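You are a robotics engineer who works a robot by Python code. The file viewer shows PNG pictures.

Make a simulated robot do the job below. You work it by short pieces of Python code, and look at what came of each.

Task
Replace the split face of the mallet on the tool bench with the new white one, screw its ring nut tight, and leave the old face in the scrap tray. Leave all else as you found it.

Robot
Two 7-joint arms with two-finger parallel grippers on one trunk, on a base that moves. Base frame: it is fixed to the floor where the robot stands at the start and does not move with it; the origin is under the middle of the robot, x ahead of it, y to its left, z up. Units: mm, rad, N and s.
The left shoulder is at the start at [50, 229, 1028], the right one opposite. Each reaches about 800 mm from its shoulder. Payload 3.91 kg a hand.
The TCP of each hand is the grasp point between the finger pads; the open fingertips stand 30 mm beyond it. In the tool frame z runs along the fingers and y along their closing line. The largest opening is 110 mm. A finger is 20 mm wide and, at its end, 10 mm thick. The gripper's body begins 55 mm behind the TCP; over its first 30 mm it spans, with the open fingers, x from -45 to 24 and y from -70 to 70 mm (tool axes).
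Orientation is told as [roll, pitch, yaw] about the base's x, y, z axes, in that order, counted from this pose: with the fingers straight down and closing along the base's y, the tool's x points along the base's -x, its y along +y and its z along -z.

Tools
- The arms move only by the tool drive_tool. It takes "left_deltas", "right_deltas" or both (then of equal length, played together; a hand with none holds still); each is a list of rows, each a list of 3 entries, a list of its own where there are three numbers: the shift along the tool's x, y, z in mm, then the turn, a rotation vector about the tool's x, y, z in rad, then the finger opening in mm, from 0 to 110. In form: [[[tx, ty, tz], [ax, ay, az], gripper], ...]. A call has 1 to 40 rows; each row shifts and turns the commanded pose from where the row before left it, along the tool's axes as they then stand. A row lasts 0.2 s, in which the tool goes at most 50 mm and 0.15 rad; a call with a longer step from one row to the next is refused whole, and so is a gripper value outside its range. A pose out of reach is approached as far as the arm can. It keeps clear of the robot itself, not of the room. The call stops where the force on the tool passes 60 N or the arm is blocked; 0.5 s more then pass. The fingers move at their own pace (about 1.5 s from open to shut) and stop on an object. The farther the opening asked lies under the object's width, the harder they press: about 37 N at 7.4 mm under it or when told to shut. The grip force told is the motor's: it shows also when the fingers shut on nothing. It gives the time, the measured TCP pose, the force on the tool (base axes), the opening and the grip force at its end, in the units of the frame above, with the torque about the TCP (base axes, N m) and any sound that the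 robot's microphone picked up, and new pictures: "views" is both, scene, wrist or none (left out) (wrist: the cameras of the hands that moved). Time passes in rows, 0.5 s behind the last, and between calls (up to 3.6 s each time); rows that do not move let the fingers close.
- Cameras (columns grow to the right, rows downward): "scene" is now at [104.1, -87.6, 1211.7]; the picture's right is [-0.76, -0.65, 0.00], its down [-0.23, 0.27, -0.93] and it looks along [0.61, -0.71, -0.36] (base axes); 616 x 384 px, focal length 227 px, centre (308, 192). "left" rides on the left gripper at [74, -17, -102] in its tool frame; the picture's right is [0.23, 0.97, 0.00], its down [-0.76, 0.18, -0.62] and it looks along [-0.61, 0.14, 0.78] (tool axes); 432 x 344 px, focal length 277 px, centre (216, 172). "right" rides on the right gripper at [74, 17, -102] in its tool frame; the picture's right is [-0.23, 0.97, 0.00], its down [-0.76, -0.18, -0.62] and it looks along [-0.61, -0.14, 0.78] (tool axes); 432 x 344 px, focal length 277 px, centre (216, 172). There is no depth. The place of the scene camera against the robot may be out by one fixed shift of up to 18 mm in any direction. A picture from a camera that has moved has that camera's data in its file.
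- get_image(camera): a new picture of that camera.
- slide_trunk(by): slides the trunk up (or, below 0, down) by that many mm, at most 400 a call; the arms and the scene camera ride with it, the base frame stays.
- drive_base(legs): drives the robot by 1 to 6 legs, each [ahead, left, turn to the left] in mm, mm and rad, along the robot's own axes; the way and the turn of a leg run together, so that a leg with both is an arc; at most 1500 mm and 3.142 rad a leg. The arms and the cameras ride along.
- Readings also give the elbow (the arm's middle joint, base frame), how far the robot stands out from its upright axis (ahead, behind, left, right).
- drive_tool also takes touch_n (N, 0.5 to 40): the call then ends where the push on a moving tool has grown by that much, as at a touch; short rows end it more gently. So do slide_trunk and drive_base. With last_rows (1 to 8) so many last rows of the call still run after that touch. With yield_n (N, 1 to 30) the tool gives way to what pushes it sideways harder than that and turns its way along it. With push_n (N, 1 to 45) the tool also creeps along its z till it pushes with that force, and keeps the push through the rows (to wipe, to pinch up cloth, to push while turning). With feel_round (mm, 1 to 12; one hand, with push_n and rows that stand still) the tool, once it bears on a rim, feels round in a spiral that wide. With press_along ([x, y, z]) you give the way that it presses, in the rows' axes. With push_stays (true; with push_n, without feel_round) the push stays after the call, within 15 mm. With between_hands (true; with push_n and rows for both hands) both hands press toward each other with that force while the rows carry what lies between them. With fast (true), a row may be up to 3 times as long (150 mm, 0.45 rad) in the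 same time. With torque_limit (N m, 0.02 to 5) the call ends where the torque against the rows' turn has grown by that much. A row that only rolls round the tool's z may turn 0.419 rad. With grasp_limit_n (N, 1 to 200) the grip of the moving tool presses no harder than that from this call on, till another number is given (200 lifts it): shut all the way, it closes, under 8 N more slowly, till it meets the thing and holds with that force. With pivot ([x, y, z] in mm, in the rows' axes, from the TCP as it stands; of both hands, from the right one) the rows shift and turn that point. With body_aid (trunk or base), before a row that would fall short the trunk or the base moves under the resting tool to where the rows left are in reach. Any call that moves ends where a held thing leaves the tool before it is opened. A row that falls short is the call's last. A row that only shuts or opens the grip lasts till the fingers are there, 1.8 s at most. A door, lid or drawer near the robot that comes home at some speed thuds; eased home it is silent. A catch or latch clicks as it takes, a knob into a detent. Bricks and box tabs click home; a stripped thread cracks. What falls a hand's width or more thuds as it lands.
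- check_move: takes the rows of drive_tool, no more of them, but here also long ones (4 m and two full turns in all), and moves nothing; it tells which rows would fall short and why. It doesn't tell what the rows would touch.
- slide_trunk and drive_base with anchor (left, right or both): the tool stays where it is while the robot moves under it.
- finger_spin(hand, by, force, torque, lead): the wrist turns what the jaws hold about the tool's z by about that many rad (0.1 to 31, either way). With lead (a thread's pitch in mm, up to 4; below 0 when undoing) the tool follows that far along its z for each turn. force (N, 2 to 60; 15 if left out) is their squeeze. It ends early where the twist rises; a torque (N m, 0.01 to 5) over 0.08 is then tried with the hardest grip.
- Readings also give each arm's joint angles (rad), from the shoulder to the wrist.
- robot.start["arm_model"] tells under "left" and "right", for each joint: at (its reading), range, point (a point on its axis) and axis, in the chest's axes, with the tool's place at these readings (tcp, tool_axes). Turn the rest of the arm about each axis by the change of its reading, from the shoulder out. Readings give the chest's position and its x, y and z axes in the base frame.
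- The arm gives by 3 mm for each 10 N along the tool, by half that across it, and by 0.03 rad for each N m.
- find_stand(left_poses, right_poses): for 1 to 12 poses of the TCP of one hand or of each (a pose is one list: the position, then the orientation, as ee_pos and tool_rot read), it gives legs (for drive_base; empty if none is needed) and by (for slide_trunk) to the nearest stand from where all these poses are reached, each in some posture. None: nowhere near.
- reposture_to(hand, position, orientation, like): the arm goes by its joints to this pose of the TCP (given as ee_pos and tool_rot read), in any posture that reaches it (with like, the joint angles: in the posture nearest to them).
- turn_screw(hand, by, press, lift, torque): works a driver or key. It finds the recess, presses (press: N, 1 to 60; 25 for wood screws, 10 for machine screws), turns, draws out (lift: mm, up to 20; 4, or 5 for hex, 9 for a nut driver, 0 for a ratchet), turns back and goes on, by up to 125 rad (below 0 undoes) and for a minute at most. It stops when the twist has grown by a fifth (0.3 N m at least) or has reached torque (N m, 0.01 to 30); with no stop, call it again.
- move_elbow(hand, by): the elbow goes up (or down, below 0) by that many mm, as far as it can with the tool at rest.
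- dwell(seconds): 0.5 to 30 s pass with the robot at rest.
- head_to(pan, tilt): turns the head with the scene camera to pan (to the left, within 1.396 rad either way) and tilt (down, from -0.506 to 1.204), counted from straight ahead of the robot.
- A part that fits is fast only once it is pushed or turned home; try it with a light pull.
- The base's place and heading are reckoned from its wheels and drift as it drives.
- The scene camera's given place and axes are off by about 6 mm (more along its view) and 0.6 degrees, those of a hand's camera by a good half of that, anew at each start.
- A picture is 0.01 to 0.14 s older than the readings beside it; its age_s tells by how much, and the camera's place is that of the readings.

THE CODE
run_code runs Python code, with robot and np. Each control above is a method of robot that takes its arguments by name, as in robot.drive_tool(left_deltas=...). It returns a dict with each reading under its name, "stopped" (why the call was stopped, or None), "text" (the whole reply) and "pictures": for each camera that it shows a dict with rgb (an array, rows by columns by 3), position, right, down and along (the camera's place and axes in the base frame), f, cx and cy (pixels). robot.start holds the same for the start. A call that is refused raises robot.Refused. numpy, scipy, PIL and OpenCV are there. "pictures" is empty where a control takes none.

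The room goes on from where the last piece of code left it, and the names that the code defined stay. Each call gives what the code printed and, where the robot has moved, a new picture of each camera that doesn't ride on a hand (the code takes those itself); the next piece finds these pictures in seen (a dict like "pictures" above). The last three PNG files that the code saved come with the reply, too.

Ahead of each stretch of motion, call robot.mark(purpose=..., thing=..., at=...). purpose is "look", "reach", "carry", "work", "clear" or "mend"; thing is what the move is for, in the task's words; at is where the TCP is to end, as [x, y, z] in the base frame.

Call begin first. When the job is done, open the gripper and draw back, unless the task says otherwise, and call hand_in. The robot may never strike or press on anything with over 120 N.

Request:
begin()

```text
The code runs in /workdir/runs/start0.
clock: 0.0
left_ee_pos: [409.9, -73.6, 1145.6]
left_tool_rot: [0.001, -0.001, 0.0]
left_ft_force: [-0.5, -0.1, 0.5]
left_ft_torque: [-0.01, -0.01, -0.04]
left_opening: 110.0
left_grip_force: 0.1
left_joint angles: [2.159, -0.122, -1.342, 0.937, -1.15, 2.011, -1.918]
left_elbow: [300.9, 171.9, 1199.1]
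right_ee_pos: [270.8, -396.1, 1166.1]
right_tool_rot: [-0.001, -0.001, 0.001]
right_ft_force: [0.5, -0.1, -0.2]
right_ft_torque: [0.04, -0.02, -0.02]
right_opening: 110.3
right_grip_force: 0.0
right_joint angles: [0.272, 2.208, 0.339, 1.714, -0.787, 2.011, -2.791]
right_elbow: [16.9, -474.8, 1215.3]
trunk travel left (down, up): [-248.0, 255.0]
robot x, y, heading: [-0.2, 1.3, -0.005]
stands out: [455.0, 295.0, 295.0, 545.0]
chest position: [-0.0, 0.0, 1028.3]
chest axes: [[1.0, 0.0, 0.0], [0.0, 1.0, 0.0], [0.0, 0.0, 1.0]]
head pan, tilt: [-0.864, 0.368]
at 0 s; pictures: scene
```

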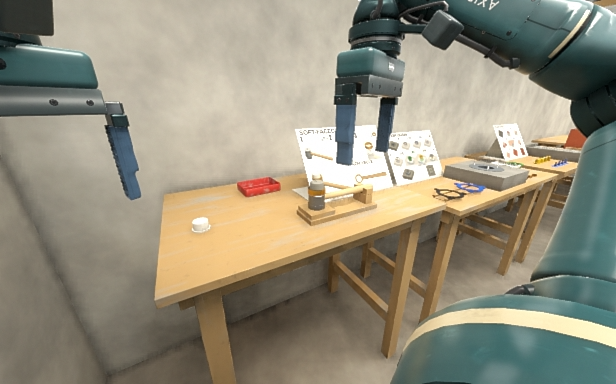

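```python
from PIL import Image
import json
print(robot.start.keys())
print(robot.start['text'])
print(robot.start['arm_model'])
def save(p,name,crop=None,s=2):
    im=Image.fromarray(p['rgb'])
    if crop: im=im.crop(crop)
    im=im.resize((int(im.width*s),int(im.height*s)),Image.LANCZOS)
    im.save(name)
r=robot.get_image(camera='scene')
print(r.keys(), r['text'])
p0=r['pictures']['scene']
print({k:v for k,v in p0.items() if k!='rgb'})
save(p0,'a.png',(150,100,480,310),4)
for c in ['left','right']:
    r=robot.get_image(camera=c); p=r['pictures'][c]; save(p,c+'.png'); print({k:v for k,v in p.items() if k!='rgb'})
```

```text
dict_keys(['stopped', 'text', 'clock', 'left_ee_pos', 'left_tool_rot', 'left_ft_force', 'left_ft_torque', 'left_opening', 'left_grip_force', 'left_joint angles', 'left_elbow', 'right_ee_pos', 'right_tool_rot', 'right_ft_force', 'right_ft_torque', 'right_opening', 'right_grip_force', 'right_joint angles', 'right_elbow', 'trunk travel left (down, up)', 'robot x, y, heading', 'stands out', 'chest position', 'chest axes', 'head pan, tilt', 'pictures', 'arm_model'])
clock: 0.0
left_ee_pos: [409.9, -73.6, 1145.6]
left_tool_rot: [0.001, -0.001, 0.0]
left_ft_force: [-0.5, -0.1, 0.5]
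left_ft_torque: [-0.01, -0.01, -0.04]
left_opening: 110.0
left_grip_force: 0.1
left_joint angles: [2.159, -0.122, -1.342, 0.937, -1.15, 2.011, -1.918]
left_elbow: [300.9, 171.9, 1199.1]
right_ee_pos: [270.8, -396.1, 1166.1]
right_tool_rot: [-0.001, -0.001, 0.001]
right_ft_force: [0.5, -0.1, -0.2]
right_ft_torque: [0.04, -0.02, -0.02]
right_opening: 110.3
right_grip_force: 0.0
right_joint angles: [0.272, 2.208, 0.339, 1.714, -0.787, 2.011, -2.791]
right_elbow: [16.9, -474.8, 1215.3]
trunk travel left (down, up): [-248.0, 255.0]
robot x, y, heading: [-0.2, 1.3, -0.005]
stands out: [455.0, 295.0, 295.0, 545.0]
chest position: [-0.0, 0.0, 1028.3]
chest axes: [[1.0, 0.0, 0.0], [0.0, 1.0, 0.0], [0.0, 0.0, 1.0]]
head pan, tilt: [-0.864, 0.368]
{'left': {'at': [2.15845, -0.12252, -1.34129, 0.93672, -1.1493, 2.00992, -1.91777], 'range': [[-1.15192, 2.96706], [-0.40143, 2.56563], [-2.56563, 2.56563], [0.03491, 2.51327], [-2.86234, 2.86234], [-2.00713, 2.00713], [-3.00197, 3.00197]], 'point': [[50.0, 164.6, 0.0], [50.0, 229.0, 0.0], [126.8, 217.6, 51.2], [301.6, 171.8, 173.0], [347.1, 99.6, 221.3], [409.9, -74.0, 308.0], [409.9, -74.0, 253.0]], 'axis': [[0.0, -1.0, 0.0], [-0.5544, 0.0, 0.8323], [-0.826, 0.1222, -0.5502], [0.5167, -0.2258, -0.8259], [-0.308, 0.851, -0.4253], [0.9403, 0.3403, 0.0], [0.0, 0.0002, 1.0]], 'slides': [False, False, False, False, False, False, False], 'tcp': [409.9, -74.1, 118.0], 'tool_axes': [[-1.0, -0.0003, 0.0], [-0.0003, 1.0, -0.0002], [0.0, -0.0002, -1.0]]}, 'right': {'at': [0.27279, 2.20697, 0.33929, 1.71374, -0.78645, 2.00992, -2.79148], 'range': [[-1.15192, 2.96706], [-0.40143, 2.56563], [-2.56563, 2.56563], [0.03491, 2.51327], [-2.86234, 2.86234], [-2.00713, 2.00713], [-3.00197, 3.00197]], 'point': [[50.0, -164.6, 0.0], [50.0, -229.0, 0.0], [35.1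, -303.8, 53.2], [17.1, -474.4, 187.6], [97.9, -460.0, 241.2], [271.4, -396.7, 328.0], [271.4, -396.7, 273.0]], 'axis': [[0.0, -1.0, 0.0], [-0.963, 0.0, -0.2695], [-0.1601, -0.8044, 0.5722], [-0.525, 0.5603, 0.6407], [0.8502, 0.3103, 0.4253], [-0.3429, 0.9394, 0.0], [0.0, 0.0001, -1.0]], 'slides': [False, False, False, False, False, False, False], 'tcp': [271.4, -396.7, 138.0], 'tool_axes': [[-1.0, 0.0002, 0.0], [0.0002, 1.0, 0.0001], [0.0, 0.0001, -1.0]]}}
dict_keys(['stopped', 'text', 'taken', 'pictures']) taken
{'position': array([ 104.1,  -87.6, 1211.7]), 'right': array([-0.7602, -0.6497,  0.    ]), 'down': array([-0.2337,  0.2735, -0.9331]), 'along': array([ 0.6062, -0.7093, -0.3597]), 'f': 226.6, 'cx': 308.0, 'cy': 192.0, 'age_s': 0.051}
{'position': array([ 335.1,  -90.7, 1248.7]), 'right': array([-2.274e-01,  9.738e-01, -3.000e-04]), 'down': array([0.7612, 0.1779, 0.6236]), 'along': array([ 0.6073,  0.1417, -0.7818]), 'f': 277.2, 'cx': 216.0, 'cy': 172.0, 'age_s': 0.048}
{'position': array([ 198.1, -379.2, 1266.4]), 'right': array([2.293e-01, 9.734e-01, 5.000e-04]), 'down': array([ 0.7602, -0.1794,  0.6243]), 'along': array([ 0.6078, -0.1428, -0.7811]), 'f': 277.2, 'cx': 216.0, 'cy': 172.0, 'age_s': 0.031}
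at 0 s; pictures: a.png, left.png, right.png
```

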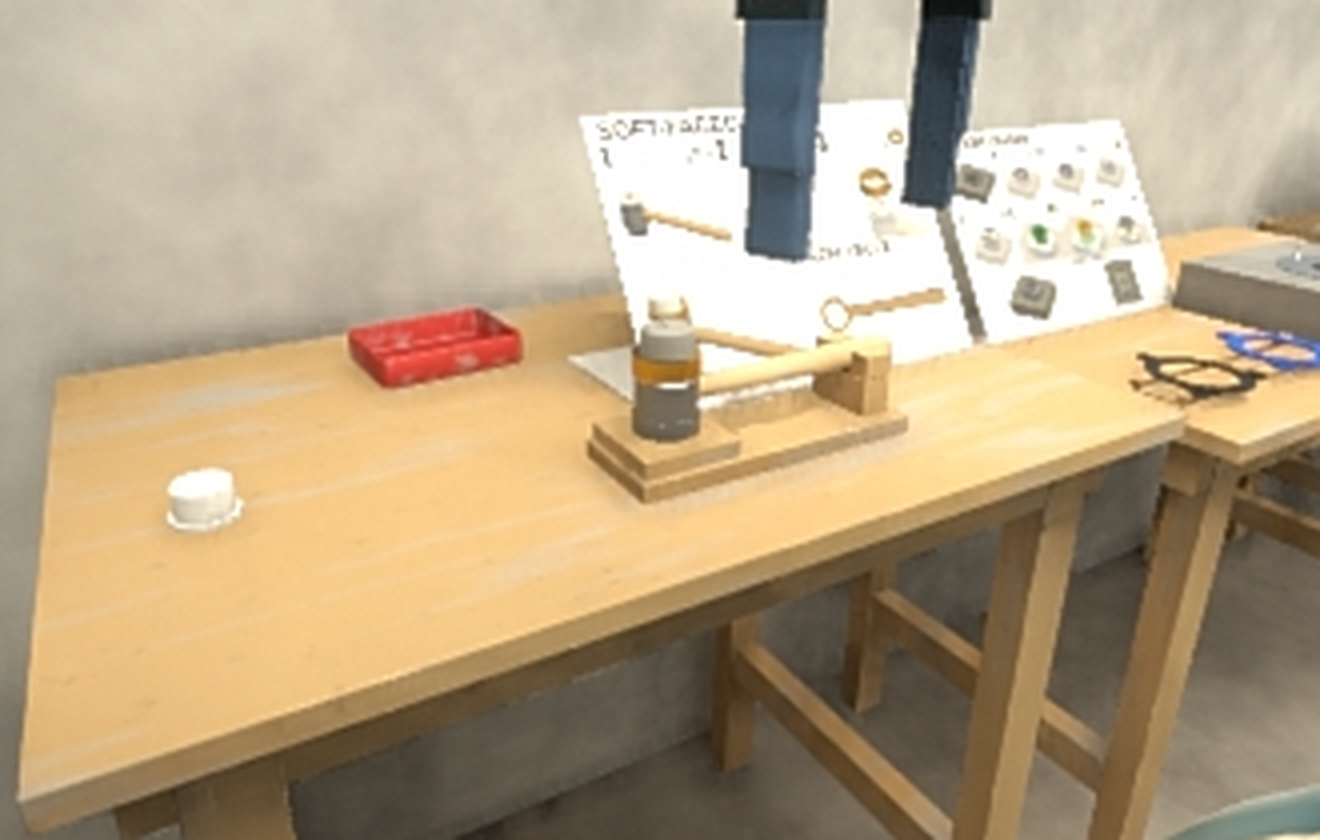

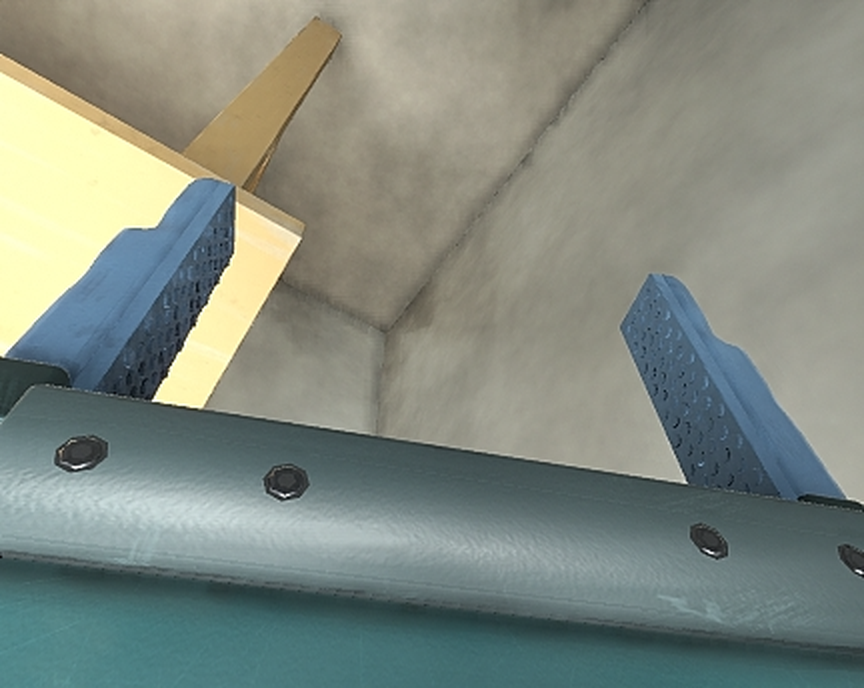

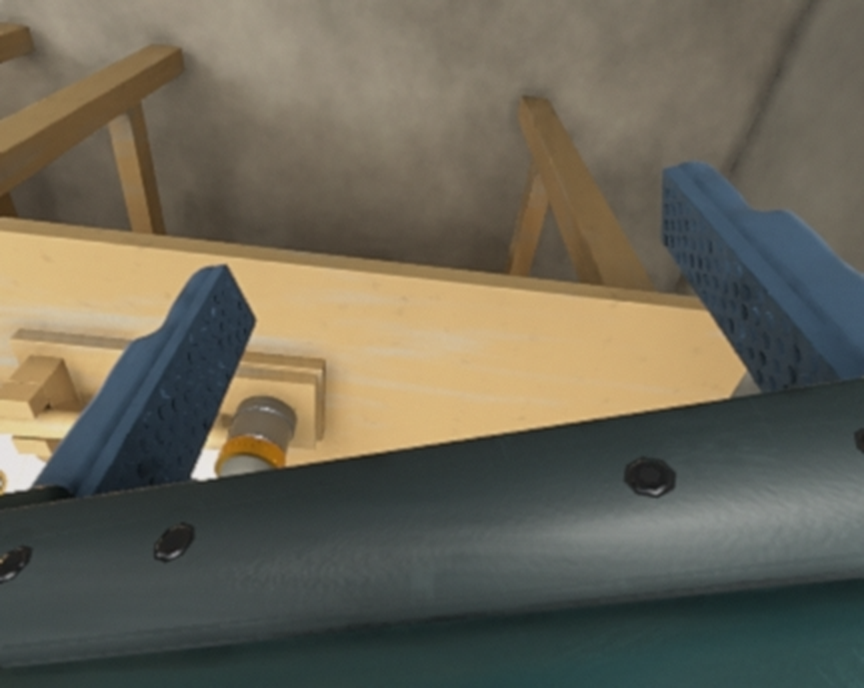

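```python
from scipy.spatial.transform import Rotation as Rot
def ray(p,u,v):
    d=p['along']+p['right']*(u-p['cx'])/p['f']+p['down']*(v-p['cy'])/p['f']
    return np.array(p['position'],float), d/np.linalg.norm(d)
def tri(*obs):
    A=np.zeros((3,3));b=np.zeros(3)
    for p,u,v in obs:
        o,d=ray(p,u,v);M=np.eye(3)-np.outer(d,d);A+=M;b+=M@o
    X=np.linalg.solve(A,b)
    return X,[round(float(np.linalg.norm(np.cross(X-ray(p,u,v)[0],ray(p,u,v)[1]))),1) for p,u,v in obs]
def onz(p,u,v,z):
    o,d=ray(p,u,v);return o+d*(z-o[2])/d[2]
def proj(p,X):
    d=np.asarray(X,float)-p['position'];z=d@p['along']
    return np.stack([p['cx']+p['f']*(d@p['right'])/z,p['cy']+p['f']*(d@p['down'])/z],-1)
def pic(c): return robot.get_image(camera=c)['pictures'][c]
np.set_printoptions(precision=3,suppress=True)
pl=pic('left');pr=pic('right')
print('corner',tri((p0,155,300),(pl,151,118)))
print('ring',tri((p0,316.5,192),(pr,125.5,229)))
print('cradle corner',tri((p0,311,221.5),(pr,162.5,184)))
for z in (850,880,900):
    print(z)
    for n,(u,v) in dict(FL=(155,300),BL=(164,194.5),FR=(446,204),white=(201,229),tray=(259,191),mal=(316.5,208),crL=(311,225),crR=(377,208),F2=(460,212),F3=(557,175)).items():
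        print(n,onz(p0,u,v,z))
for n,(u,v) in dict(leg1=(388,357),leg2=(333,291),wall=(108,374)).items(): print(n,onz(p0,u,v,0))
print(onz(pl,164,12,0),onz(pl,193,165,0))
```

```text
corner (array([ 564.645, -148.373,  844.025]), [3.3, 3.3])
ring (array([ 524.667, -617.662,  953.059]), [3.1, 3.1])
cradle corner (array([ 492.554, -549.969,  886.897]), [4.7, 4.7])
850
FL [ 557.381 -150.671  850.   ]
BL [1166.452 -374.433  850.   ]
FR [  219.794 -1051.704   850.   ]
white [ 758.902 -340.376  850.   ]
tray [ 888.993 -667.423  850.   ]
mal [ 581.043 -694.726  850.   ]
crL [ 514.344 -582.483  850.   ]
crR [ 408.544 -842.15   850.   ]
F2 [  165.992 -1004.801   850.   ]
F3 [ -160.111 -1890.18    850.   ]
880
FL [ 519.785 -145.44   880.   ]
BL [1078.339 -350.642  880.   ]
FR [ 210.198 -971.74   880.   ]
white [ 704.592 -319.41   880.   ]
tray [ 823.892 -619.331  880.   ]
mal [ 541.484 -644.37   880.   ]
crL [ 480.318 -541.437  880.   ]
crR [ 383.293 -779.567  880.   ]
F2 [ 160.859 -928.727  880.   ]
F3 [ -138.197 -1740.671   880.   ]
900
FL [ 494.721 -141.952  900.   ]
BL [1019.597 -334.782  900.   ]
FR [ 203.801 -918.43   900.   ]
white [ 668.385 -305.433  900.   ]
tray [ 780.492 -587.271  900.   ]
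mal [ 515.112 -610.799  900.   ]
crL [ 457.633 -514.073  900.   ]
crR [ 366.459 -737.844  900.   ]
F2 [ 157.436 -878.011  900.   ]
F3 [ -123.588 -1640.998   900.   ]
leg1 [ 299.584 -949.927    0.   ]
leg2 [  767.656 -1132.117     0.   ]
wall [1294.294    3.951    0.   ]
[ 565.432 -247.825    0.   ] [1285.409   -2.379    0.   ]
at 0 s; pictures: none, as the robot has not moved
```

```python
AM=robot.start['arm_model']
R0=np.array([[-1,0,0],[0,1,0],[0,0,-1.]])
def rpy2R(r): return Rot.from_euler('xyz',r).as_matrix()@R0
def R2rpy(R): return Rot.from_matrix(R@R0.T).as_euler('xyz')
def fk(h,q):
    m=AM[h];R=np.eye(3);t=np.zeros(3);pts=[];axs=[]
    for i in range(7):
        a=np.array(m['axis'][i]);a/=np.linalg.norm(a);p=np.array(m['point'][i])
        pts.append(R@p+t);axs.append(R@a)
        Ri=Rot.from_rotvec(a*(q[i]-m['at'][i])).as_matrix()
        t=R@(p-Ri@p)+t;R=R@Ri
    return R@np.array(m['tcp'])+t,R@np.array(m['tool_axes']).T,np.array(pts),np.array(axs)
for h in ('left','right'):
    P=np.array(AM[h]['point']);print(np.linalg.norm(P[3]-P[1]),np.linalg.norm(P[5]-P[3]))
    q=list(AM[h]['at']);q[3]=0.035;P=fk(h,q)[2];print(np.linalg.norm(P[5]-P[1]))
    q[3]=2.51;P=fk(h,q)[2];print(np.linalg.norm(P[5]-P[1]))
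H=-0.358
r=robot.find_stand(left_poses=[[525,-618,985,0,0,H-0.8],[759,-340,885,0,0,H],[880,-660,900,0,0,H-0.4]],right_poses=[[525,-618,970,0,0,H],[525,-618,1060,0,0,H]])
print(r['text'])
r=robot.find_stand(left_poses=[[525,-618,985,0,0,H-0.8],[759,-340,885,0,0,H],[880,-660,900,0,-0.6,H-0.4]],right_poses=[[525,-618,970,0,0,H],[525,-618,1060,0,0,H]])
print(r['text'])
def avgpic(c,n=8):
    ps=[pic(c) for i in range(n)]
    p=dict(ps[-1]);p['rgb']=np.mean([q['rgb'].astype(float) for q in ps],0).round().astype(np.uint8);return p
p0a=avgpic('scene');save(p0a,'a.png',(285,115,405,230),9)
pra=avgpic('right');save(pra,'b.png',(0,150,180,260),7)
```

```text
310.64996378560875 300.61857893350503
610.5681934284027
227.59022498397238
310.64019379339817 300.69575986368676
610.6287786225939
227.74247177921134
legs: [[225.0, -375.0, 0.0], [0.0, 0.0, -1.047]]
by: 100.0
legs: [[225.0, -525.0, 0.0], [0.0, 0.0, -0.524]]
by: 100.0
at 0 s; pictures: scene, a.png, b.png
```

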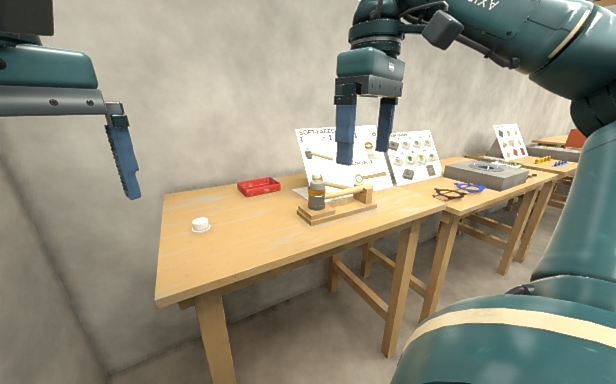

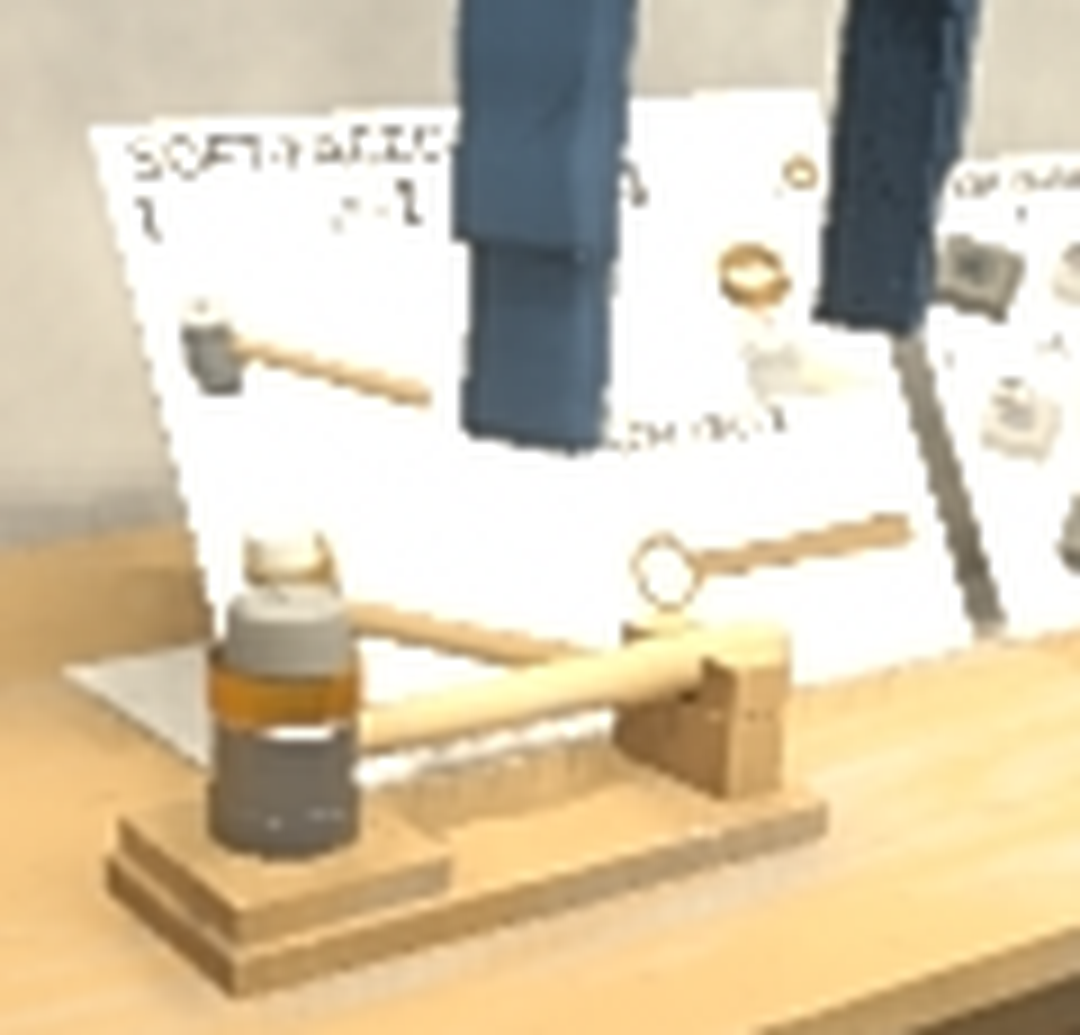

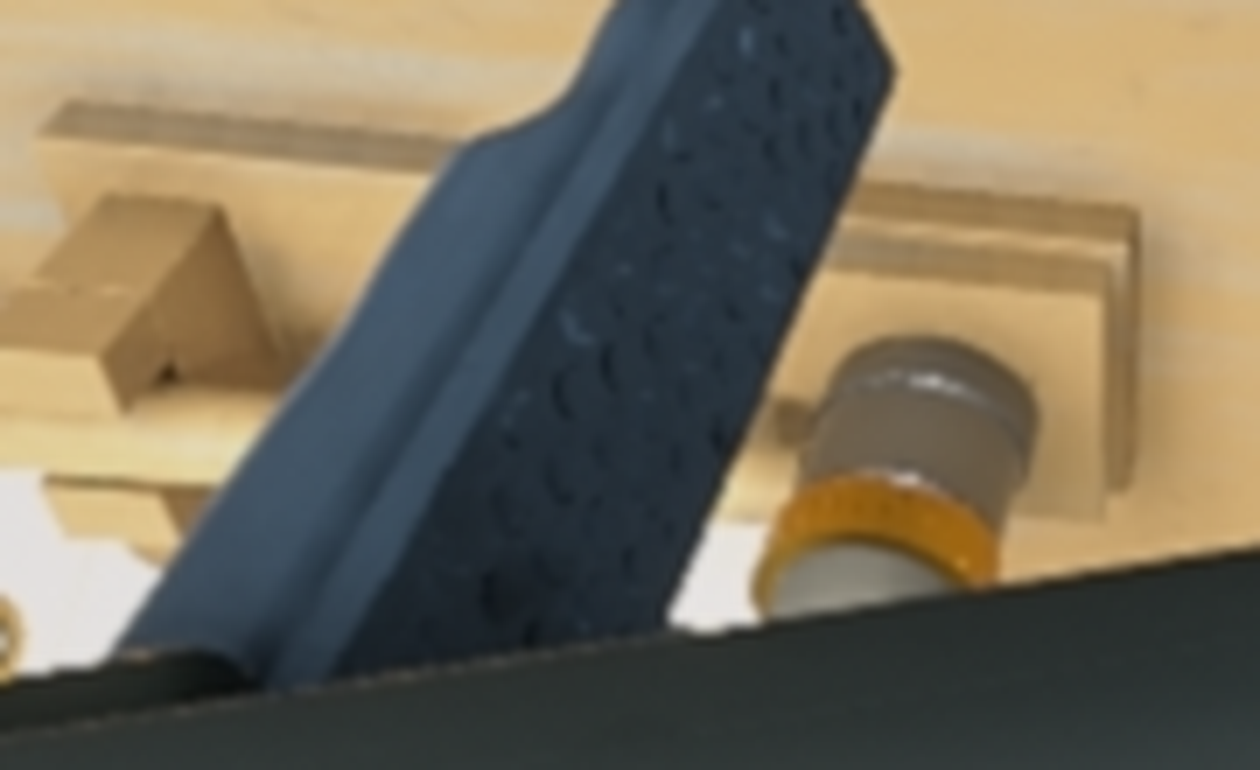

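```python
from scipy.optimize import least_squares
def Rz(a): return Rot.from_euler('z',a).as_matrix()
def ik(h,p,R,q0,w=0.02):
    rg=np.array(AM[h]['range']);mid=rg.mean(1);half=(rg[:,1]-rg[:,0])/2
    def f(q):
        t,Rt,_,_=fk(h,q)
        return np.r_[(t-p)/100,Rot.from_matrix(Rt@R.T).as_rotvec(),w*((q-mid)/half)**3]
    s=least_squares(f,np.clip(q0,rg[:,0]+1e-3,rg[:,1]-1e-3),bounds=(rg[:,0],rg[:,1]),max_nfev=60)
    t,Rt,P,_=fk(h,s.x)
    return s.x,np.linalg.norm(t-p),P[3]
print([onz(p0,u,v,850) for u,v in [(246.5,197.5),(280,190),(239,190),(292,189),(310,201),(394,185)]])
n=np.array([np.cos(H),np.sin(H),0]);l=np.array([-np.sin(H),np.cos(H),0])
for (u,v,hd,cz) in [(310,-300,-0.86,1130),(310,-330,-0.75,1130),(310,-300,-0.86,1028)]:
    c=u*n+v*l+[0,0,cz];Rb=Rz(hd);print('stand',c,hd)
    for h,nm,P,rpy in [('right','mal',[525,-618,975],[0,0,hd+2.2]),('right','up',[525,-618,1060],[0,0,hd+2.2]),('right','mal0',[525,-618,975],[0,0,hd-0.5]),('left','mal',[525,-618,990],[0,0,hd]),('left','white',[759,-340,885],[0,0,hd+0.8]),('left','tray',[875,-655,900],[0,-0.45,hd+0.2])]:
        q,e,el=ik(h,Rb.T@(np.array(P)-c),Rb.T@rpy2R(rpy),np.array(AM[h]['at']))
        print(h,nm,Rb.T@(np.array(P)-c),q,round(e,1),(Rb@el+c).round())
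```

```text
[array([ 867.376, -585.507,  850.   ]), array([ 826.747, -737.422,  850.   ]), array([ 968.3  , -616.445,  850.   ]), array([ 794.467, -782.211,  850.   ]), array([ 642.154, -729.546,  850.   ]), array([  459.274, -1141.763,   850.   ])]
stand [ 185.225 -389.604 1130.   ] -0.86
right mal [ 394.77   108.482 -155.   ] [-1.152  2.566  1.075  2.241 -2.209  0.375 -3.002] 80.1 [  91. -867. 1231.]
right up [394.77  108.482 -70.   ] [-1.152  2.566  1.304  2.234 -2.023  0.541 -3.002] 57.3 [  91. -865. 1235.]
right mal0 [ 394.77   108.482 -155.   ] [-1.152  2.566  1.151  2.134 -1.465  0.474 -1.119] 86.6 [  91. -866. 1232.]
left mal [ 394.77   108.482 -140.   ] [ 1.89   0.619 -1.772  1.978 -1.337  1.459 -1.822] 0.0 [ 680. -362. 1209.]
left white [ 336.76   467.195 -245.   ] [ 0.138  1.739 -0.447  1.944 -1.522  1.227 -2.026] 0.1 [ 632.  -87. 1175.]
left tray [ 651.163  349.587 -230.   ] [ 1.507  0.759 -1.66   1.149 -1.839  1.065 -2.459] 0.0 [ 697. -329. 1113.]
stand [ 174.713 -417.702 1130.   ] -0.75
right mal [ 392.832   92.213 -155.   ] [-1.152  2.566  1.075  2.251 -2.197  0.417 -3.002] 67.6 [ 133. -903. 1231.]
right up [392.832  92.213 -70.   ] [-1.152  2.566  1.325  2.245 -1.988  0.615 -3.002] 47.4 [ 134. -901. 1236.]
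right mal0 [ 392.832   92.213 -155.   ] [-1.152  2.566  1.156  2.131 -1.448  0.521 -1.134] 75.1 [ 133. -902. 1232.]
left mal [ 392.832   92.213 -140.   ] [ 1.893  0.568 -1.772  1.962 -1.329  1.447 -1.79 ] 0.0 [ 659. -351. 1212.]
left white [ 374.551  455.126 -245.   ] [ 1.036  1.502 -1.185  1.849 -1.646  1.438 -1.996] 0.0 [ 605.  -85. 1116.]
left tray [ 674.143  303.715 -230.   ] [ 1.515  0.614 -1.678  1.038 -1.833  1.073 -2.422] 0.0 [ 671. -345. 1113.]
stand [ 185.225 -389.604 1028.   ] -0.86
right mal [394.77  108.482 -53.   ] [-1.152  2.566  1.353  2.229 -1.983  0.576 -3.002] 54.7 [  91. -865. 1134.]
right up [394.77  108.482  32.   ] [-1.039  2.566  1.487  2.185 -1.788  0.653 -3.002] 50.6 [  82. -854. 1164.]
right mal0 [394.77  108.482 -53.   ] [-1.152  2.566  1.411  2.061 -1.298  0.685 -1.166] 64.2 [  91. -865. 1135.]
left mal [394.77  108.482 -38.   ] [ 2.13   0.592 -1.744  1.865 -1.089  1.582 -1.907] 0.0 [ 660. -349. 1167.]
left white [ 336.76   467.195 -143.   ] [ 0.301  1.85  -0.347  1.949 -1.334  1.442 -2.069] 0.1 [ 615.  -78. 1109.]
left tray [ 651.163  349.587 -128.   ] [ 1.7    0.765 -1.656  1.159 -1.747  1.242 -2.511] 0.0 [ 697. -326. 1057.]
at 0 s; pictures: none, as the robot has not moved
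```

```python
th=-0.855
V=np.array([[np.sin(th),-(1-np.cos(th))],[1-np.cos(th),np.sin(th)]])/th
a=np.linalg.solve(V,[187,-390]);print(a)
robot.mark(purpose='reach',thing='mallet on the tool bench',at=[62,-854,1266])
r=robot.slide_trunk(by=100);print(r['stopped'])
r=robot.drive_base(legs=[[float(a[0]),float(a[1]),th]]);print(r['text'])
p1=r['pictures']['scene'];save(p1,'a.png')
```

```text
[ 342.192 -286.005]
None
clock: 5.2
left_ee_pos: [399.2, -754.5, 1245.3]
left_tool_rot: [0.001, 0.0, -0.854]
left_ft_force: [-1.3, -0.5, -0.5]
left_ft_torque: [0.0, 0.01, 0.0]
left_opening: 110.0
left_grip_force: 0.1
left_joint angles: [2.161, -0.124, -1.342, 0.934, -1.148, 2.011, -1.92]
left_elbow: [511.5, -510.7, 1300.1]
right_ee_pos: [64.3, -863.1, 1265.9]
right_tool_rot: [-0.001, 0.001, -0.855]
right_ft_force: [-1.0, -0.1, 0.2]
right_ft_torque: [-0.03, 0.0, 0.0]
right_opening: 110.3
right_grip_force: 0.0
right_joint angles: [0.272, 2.208, 0.34, 1.712, -0.787, 2.011, -2.793]
right_elbow: [-161.5, -722.3, 1314.4]
trunk travel left (down, up): [-347.0, 156.0]
robot x, y, heading: [183.6, -397.4, -0.854]
stands out: [455.0, 295.0, 295.0, 545.0]
chest position: [183.7, -397.7, 1127.5]
chest axes: [[0.6564, -0.7544, -0.0002], [0.7544, 0.6564, 0.0002], [-0.0001, -0.0003, 1.0]]
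head pan, tilt: [-0.864, 0.368]
at 5 s; pictures: scene, a.png
```

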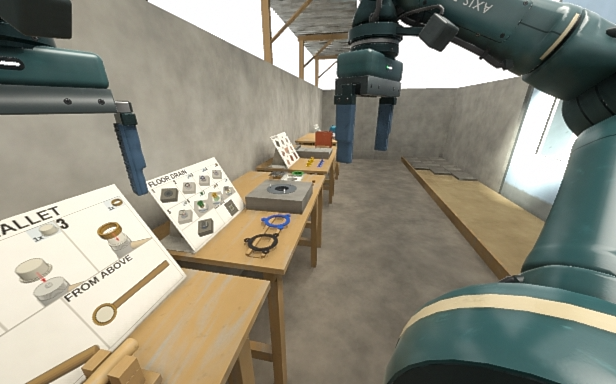

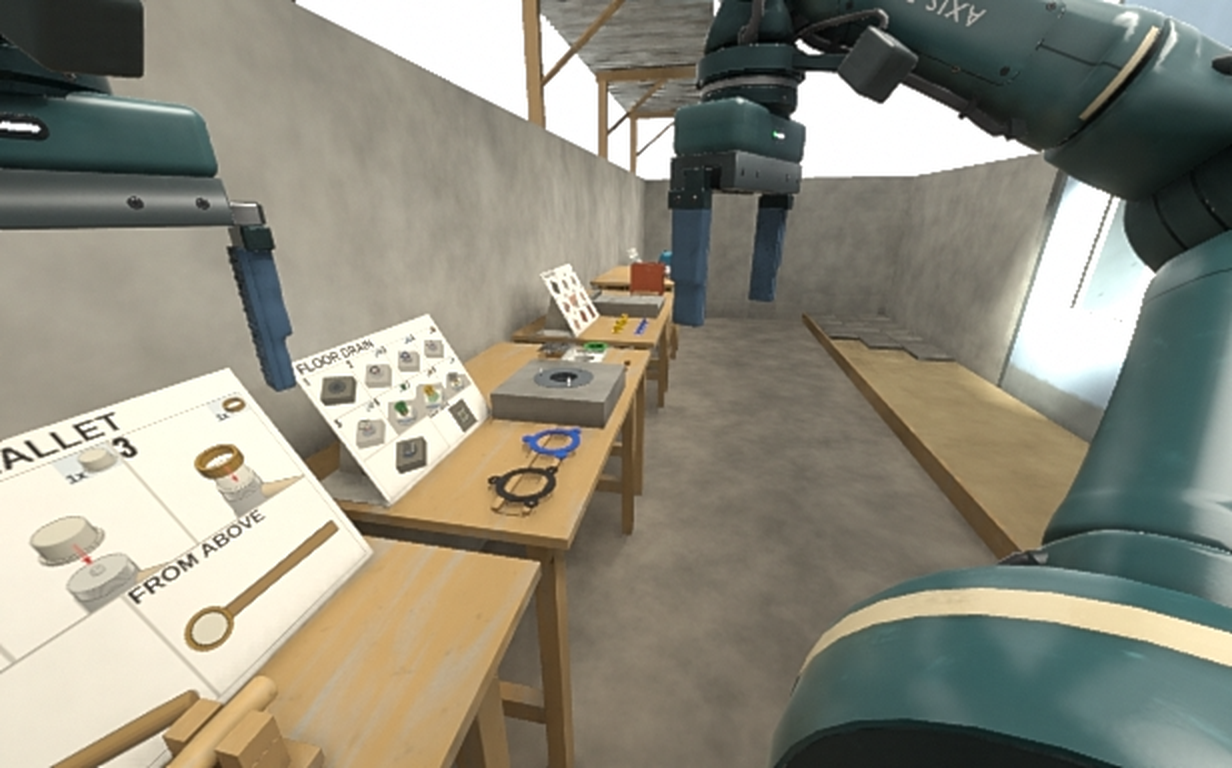

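```python
robot.mark(purpose='look',thing='mallet, new white face and scrap tray',at=[64,-863,1266])
r=robot.head_to(pan=0.45,tilt=0.78);S=r
p2=avgpic('scene');save(p2,'a.png',None,2.5)
print({k:v for k,v in p2.items() if k!='rgb'})
pl2=avgpic('left');save(pl2,'b.png')
```

```text
{'position': array([ 294.8, -457.7, 1266.4]), 'right': array([-0.392, -0.92 ,  0.   ]), 'down': array([-0.646,  0.276, -0.711]), 'along': array([ 0.654, -0.279, -0.703]), 'f': 226.6, 'cx': 308.0, 'cy': 192.0, 'age_s': 0.045}
at 7 s; pictures: scene, a.png, b.png
```

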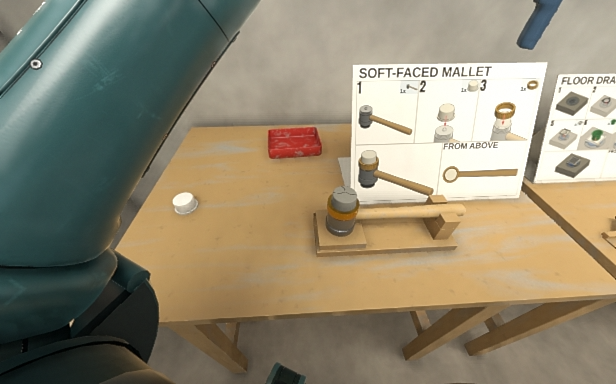

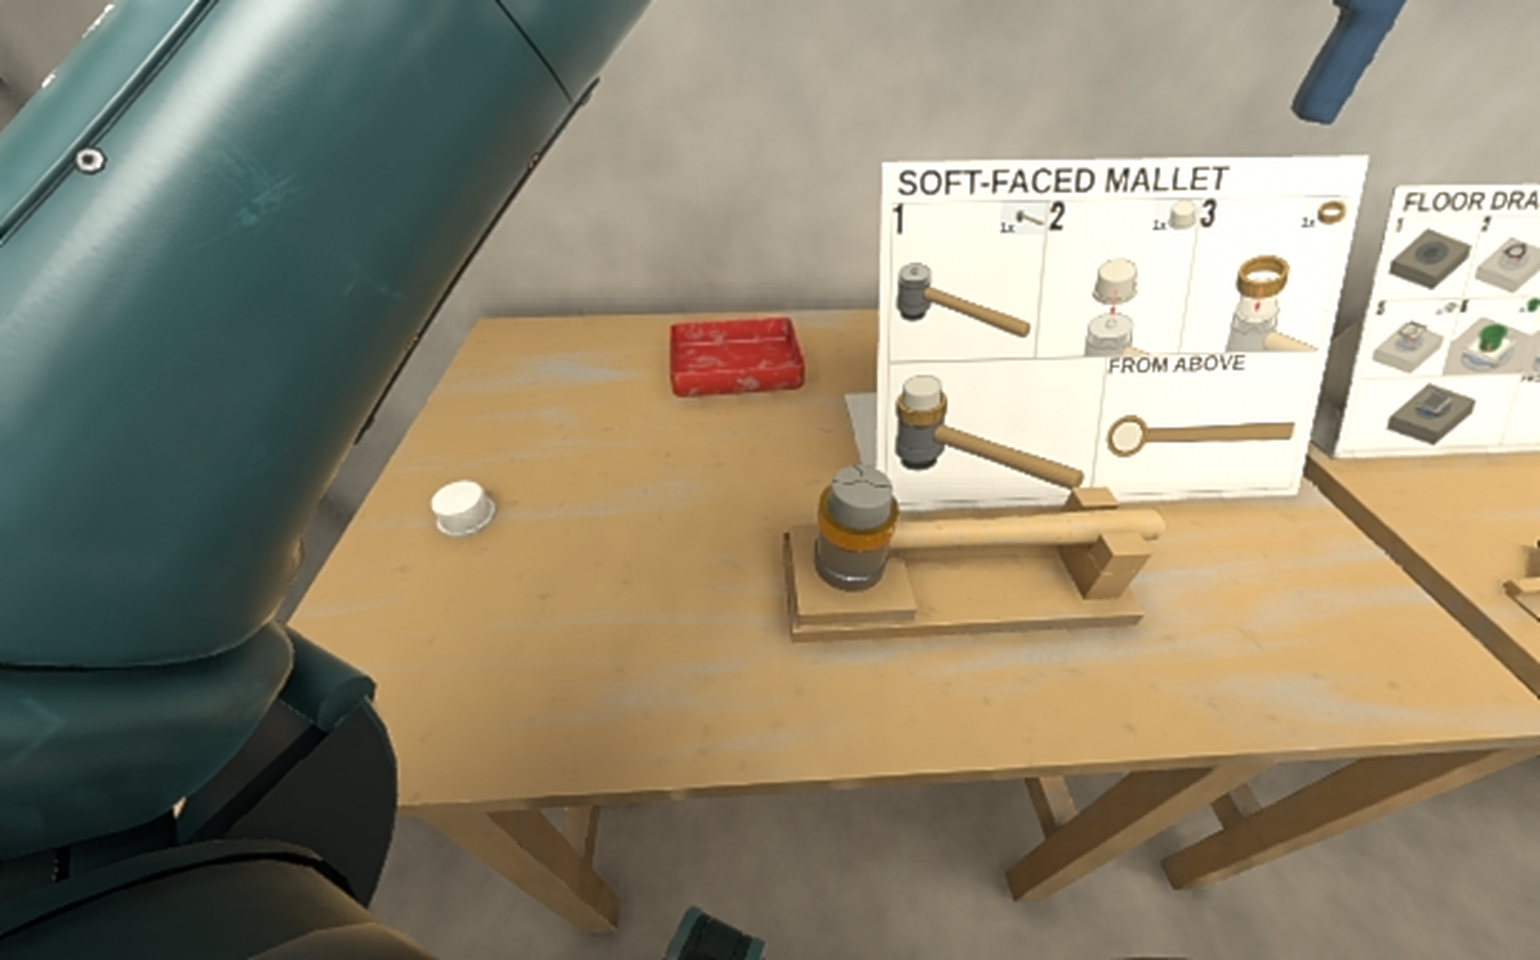

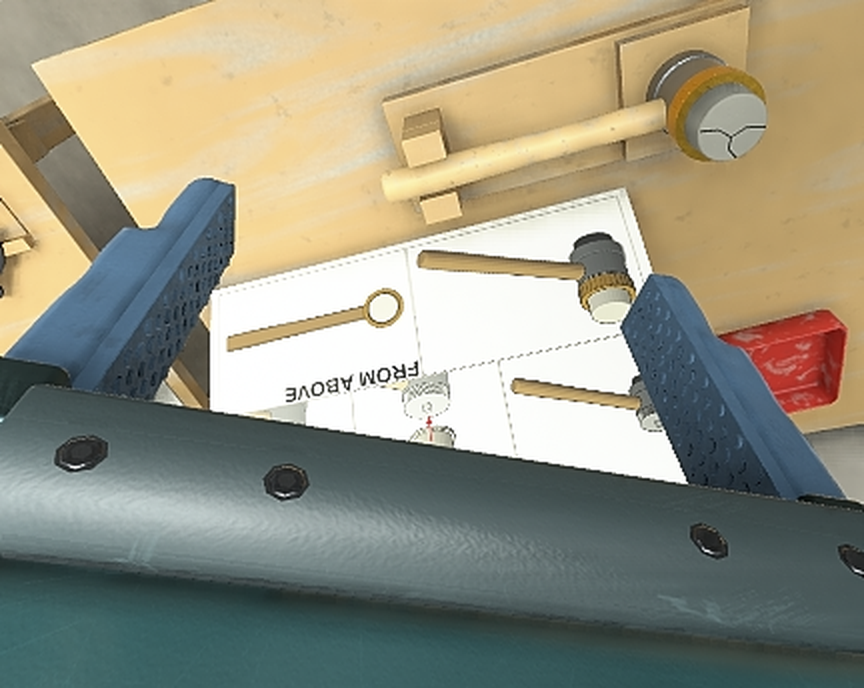

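```python
save(p2,'a.png',(300,170,390,260),11)
save(pl2,'b.png',(300,0,400,100),10)
save(p1,'c.png',(0,190,150,320),7)
```

```text
at 7 s; pictures: a.png, b.png, c.png
```

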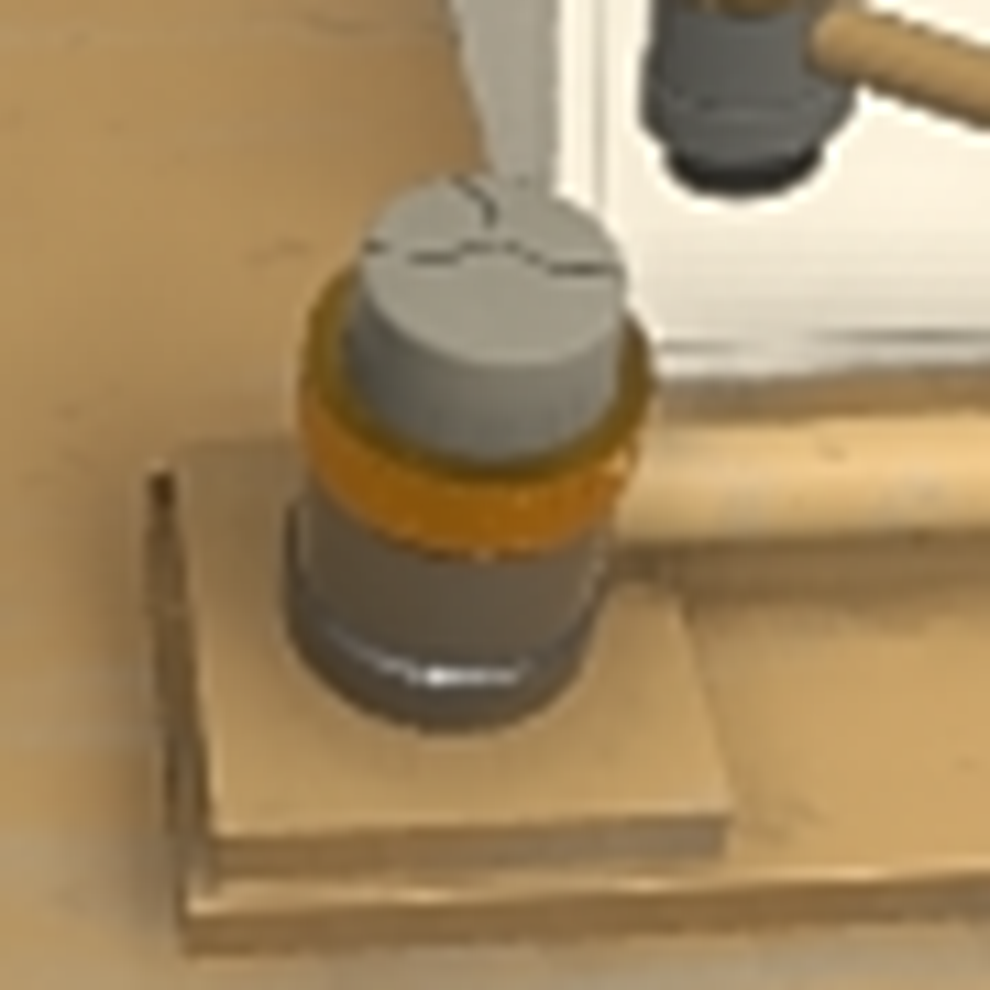

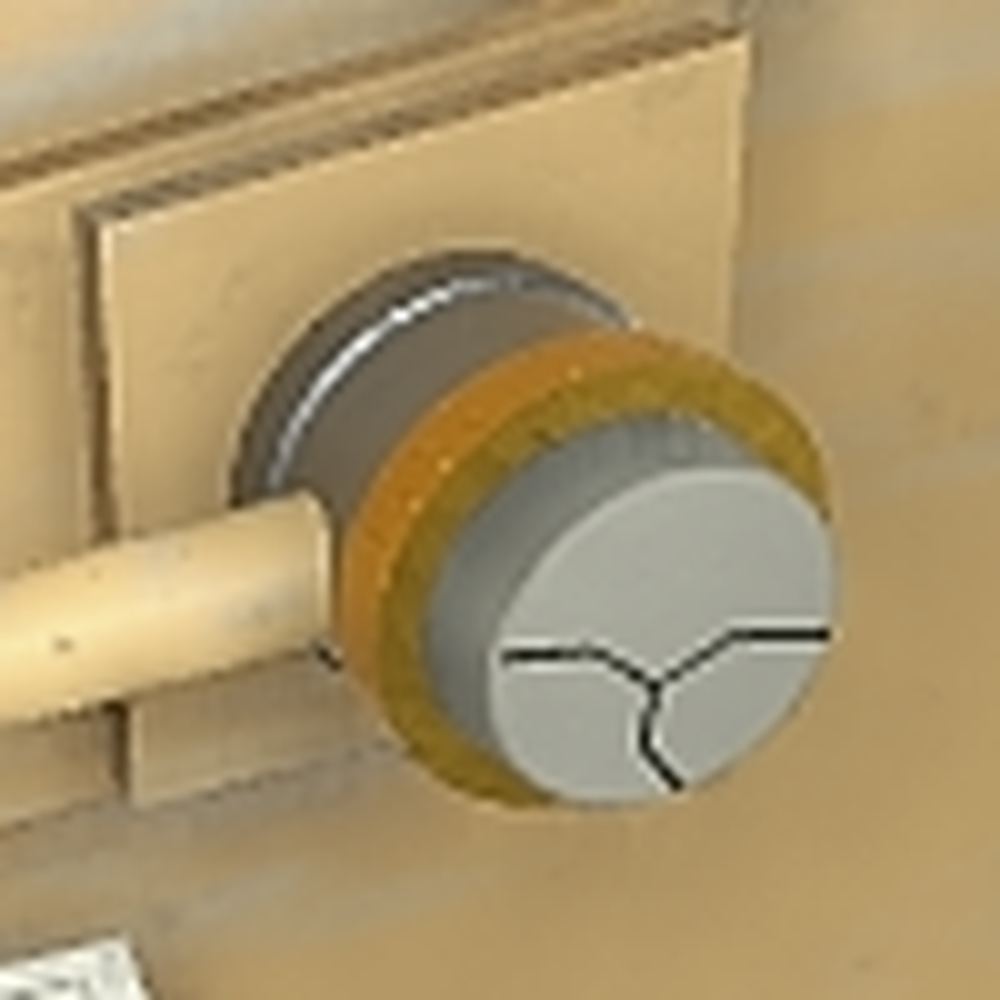

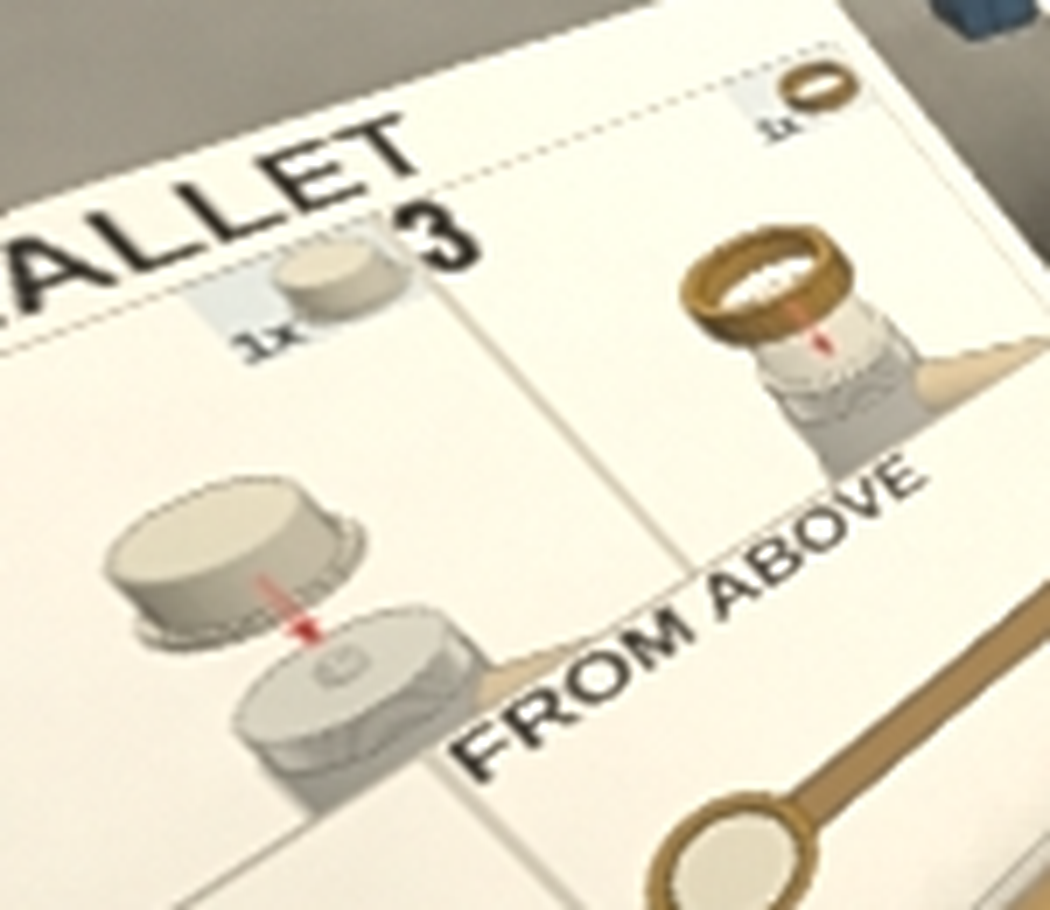

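```python
print('crack',tri((p2,344.5,192.1),(pl2,365.8,68.8)))
print('top',tri((p2,344.7,194.4),(pl2,366.3,63.6)))
print('blockFL',tri((p2,300+215/11,170+838/11),(pl2,374.7,3.5)))
print('blockFR',tri((p2,300+735/11,170+812/11),(pl2,310.2,22.8)))
print('bench FR',tri((p1,538/2,562/2),(pl2,33/2,65/2)))
print('card BR',tri((p2,1298/2.5,494/2.5),(pl2,212/2,289/2)))
print('card TL',tri((p2,882/2.5,161/2.5),(p0,295,129)))
print('card TR',tri((p2,1368/2.5,156/2.5),(p0,376,125)))
print('tray FL top',tri((p2,671/2.5,372/2.5),(pl2,828/2,309/2)))
print('white',tri((p2,458/2.5,497/2.5),(p0,200,221)))
from PIL import ImageDraw
def circ(c,r,n=72):
    t=np.linspace(0,2*np.pi,n+1);return np.array(c)+np.c_[r*np.cos(t),r*np.sin(t),0*t]
def overlay(p,name,crop,s,curves):
    im=Image.fromarray(p['rgb']).crop(crop);im=im.resize((int(im.width*s),int(im.height*s)),Image.BICUBIC)
    d=ImageDraw.Draw(im)
    for c in curves:
        q=(proj(p,c)-crop[:2])*s
        for x,y in q: d.ellipse((x-1,y-1,x+1,y+1),fill=(255,0,255))
    im.save(name)
def fitcirc(obs,x0):
    def f(x):
        return [np.linalg.norm(onz(p,u,v,x[2])[:2]-x[:2])-x[3] for p,u,v in obs]
    s=least_squares(f,x0);return s.x,np.abs(s.fun).max()
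def O(p,crop,s,pts): return [(p,crop[0]+x/s,crop[1]+y/s) for x,y in pts]
top=fitcirc(O(p2,(300,170),11,[(360,255),(490,175),(625,275),(500,365),(400,330),(590,345)])+O(pl2,(300,0),10,[(490,690),(540,560),(720,466),(835,580),(780,725),(600,803)]),[525,-618,985,20]);print(top)
rt=fitcirc(O(p2,(300,170),11,[(305,345),(350,435),(480,482),(600,455),(655,375),(325,285),(635,318)])+O(pl2,(300,0),10,[(380,640),(440,480),(560,385),(680,362),(800,425),(420,765),(520,806)]),[525,-618,965,26]);print(rt)
rb=fitcirc(O(p2,(300,170),11,[(320,490),(390,545),(480,562),(570,540),(615,505)])+O(pl2,(300,0),10,[(340,590),(370,490),(450,400),(540,345),(620,330)]),[525,-618,950,26]);print(rb)
```

```text
crack (array([ 536.535, -626.722,  989.019]), [6.9, 6.9])
top (array([ 530.825, -624.08 ,  989.107]), [6.5, 6.5])
blockFL (array([ 505.541, -566.769,  897.915]), [7.4, 7.4])
blockFR (array([ 474.078, -649.576,  900.932]), [7.8, 7.8])
bench FR (array([  225.18 , -1042.768,   848.045]), [5.2, 5.2])
card BR (array([  448.593, -1069.807,   876.214]), [6.0, 6.0])
card TL (array([ 734.639, -746.59 , 1124.126]), [1.0, 1.0])
card TR (array([  594.564, -1159.136,  1119.852]), [3.8, 3.8])
tray FL top (array([ 835.307, -571.205,  894.892]), [8.3, 8.3])
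white (array([ 739.937, -334.488,  887.359]), [0.2, 0.2])
(array([ 532.483, -622.673,  987.269,   22.356]), np.float64(8.131372643131371))
(array([ 531.654, -625.33 ,  967.404,   28.186]), np.float64(8.21015912564826))
(array([ 528.537, -623.619,  939.919,   21.815]), np.float64(10.16544774299969))
at 7 s; pictures: none, as the robot has not moved
```

```python
def pose(h,S_=None):
    S_=S_ or S;return np.array(S_[h+'_ee_pos'],float),rpy2R(S_[h+'_tool_rot'])
def line(a,b,n=12): return np.linspace(np.array(a,float),np.array(b,float),n)
def fingers(h,S_=None):
    S_=S_ or S;t,R=pose(h,S_);o=S_[h+'_opening']/2;cs=[]
    for s in (-1,1):
        for x in (-10,10):
            cs.append(line([x,s*o,30],[x,s*o,-40],15));cs.append(line([x,s*o,30],[x,s*(o+10),30],4))
        cs.append(line([-10,s*o,30],[10,s*o,30],5))
    return [c@R.T+t for c in cs]
pr2=avgpic('right')
overlay(pl2,'a.png',(0,60,432,270),3,fingers('left'))
overlay(pra,'b.png',(0,60,432,270),3,fingers('right',robot.start))
overlay(p1,'c.png',(80,60,420,220),4,fingers('right')+fingers('left'))
for h,p in (('left',pl2),('right',pr2)):
    t,R=pose(h);print(R.T@(p['position']-t),R.T@p['right'],R.T@p['down'],R.T@p['along'])
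```

```text
[  74.403  -17.696 -102.818] [0.227 0.974 0.002] [-0.761  0.179 -0.623] [-0.608  0.14   0.782]
[  73.861   17.793 -101.144] [-0.227  0.974 -0.001] [-0.761 -0.178 -0.624] [-0.608 -0.141  0.782]
at 7 s; pictures: a.png, b.png, c.png
```

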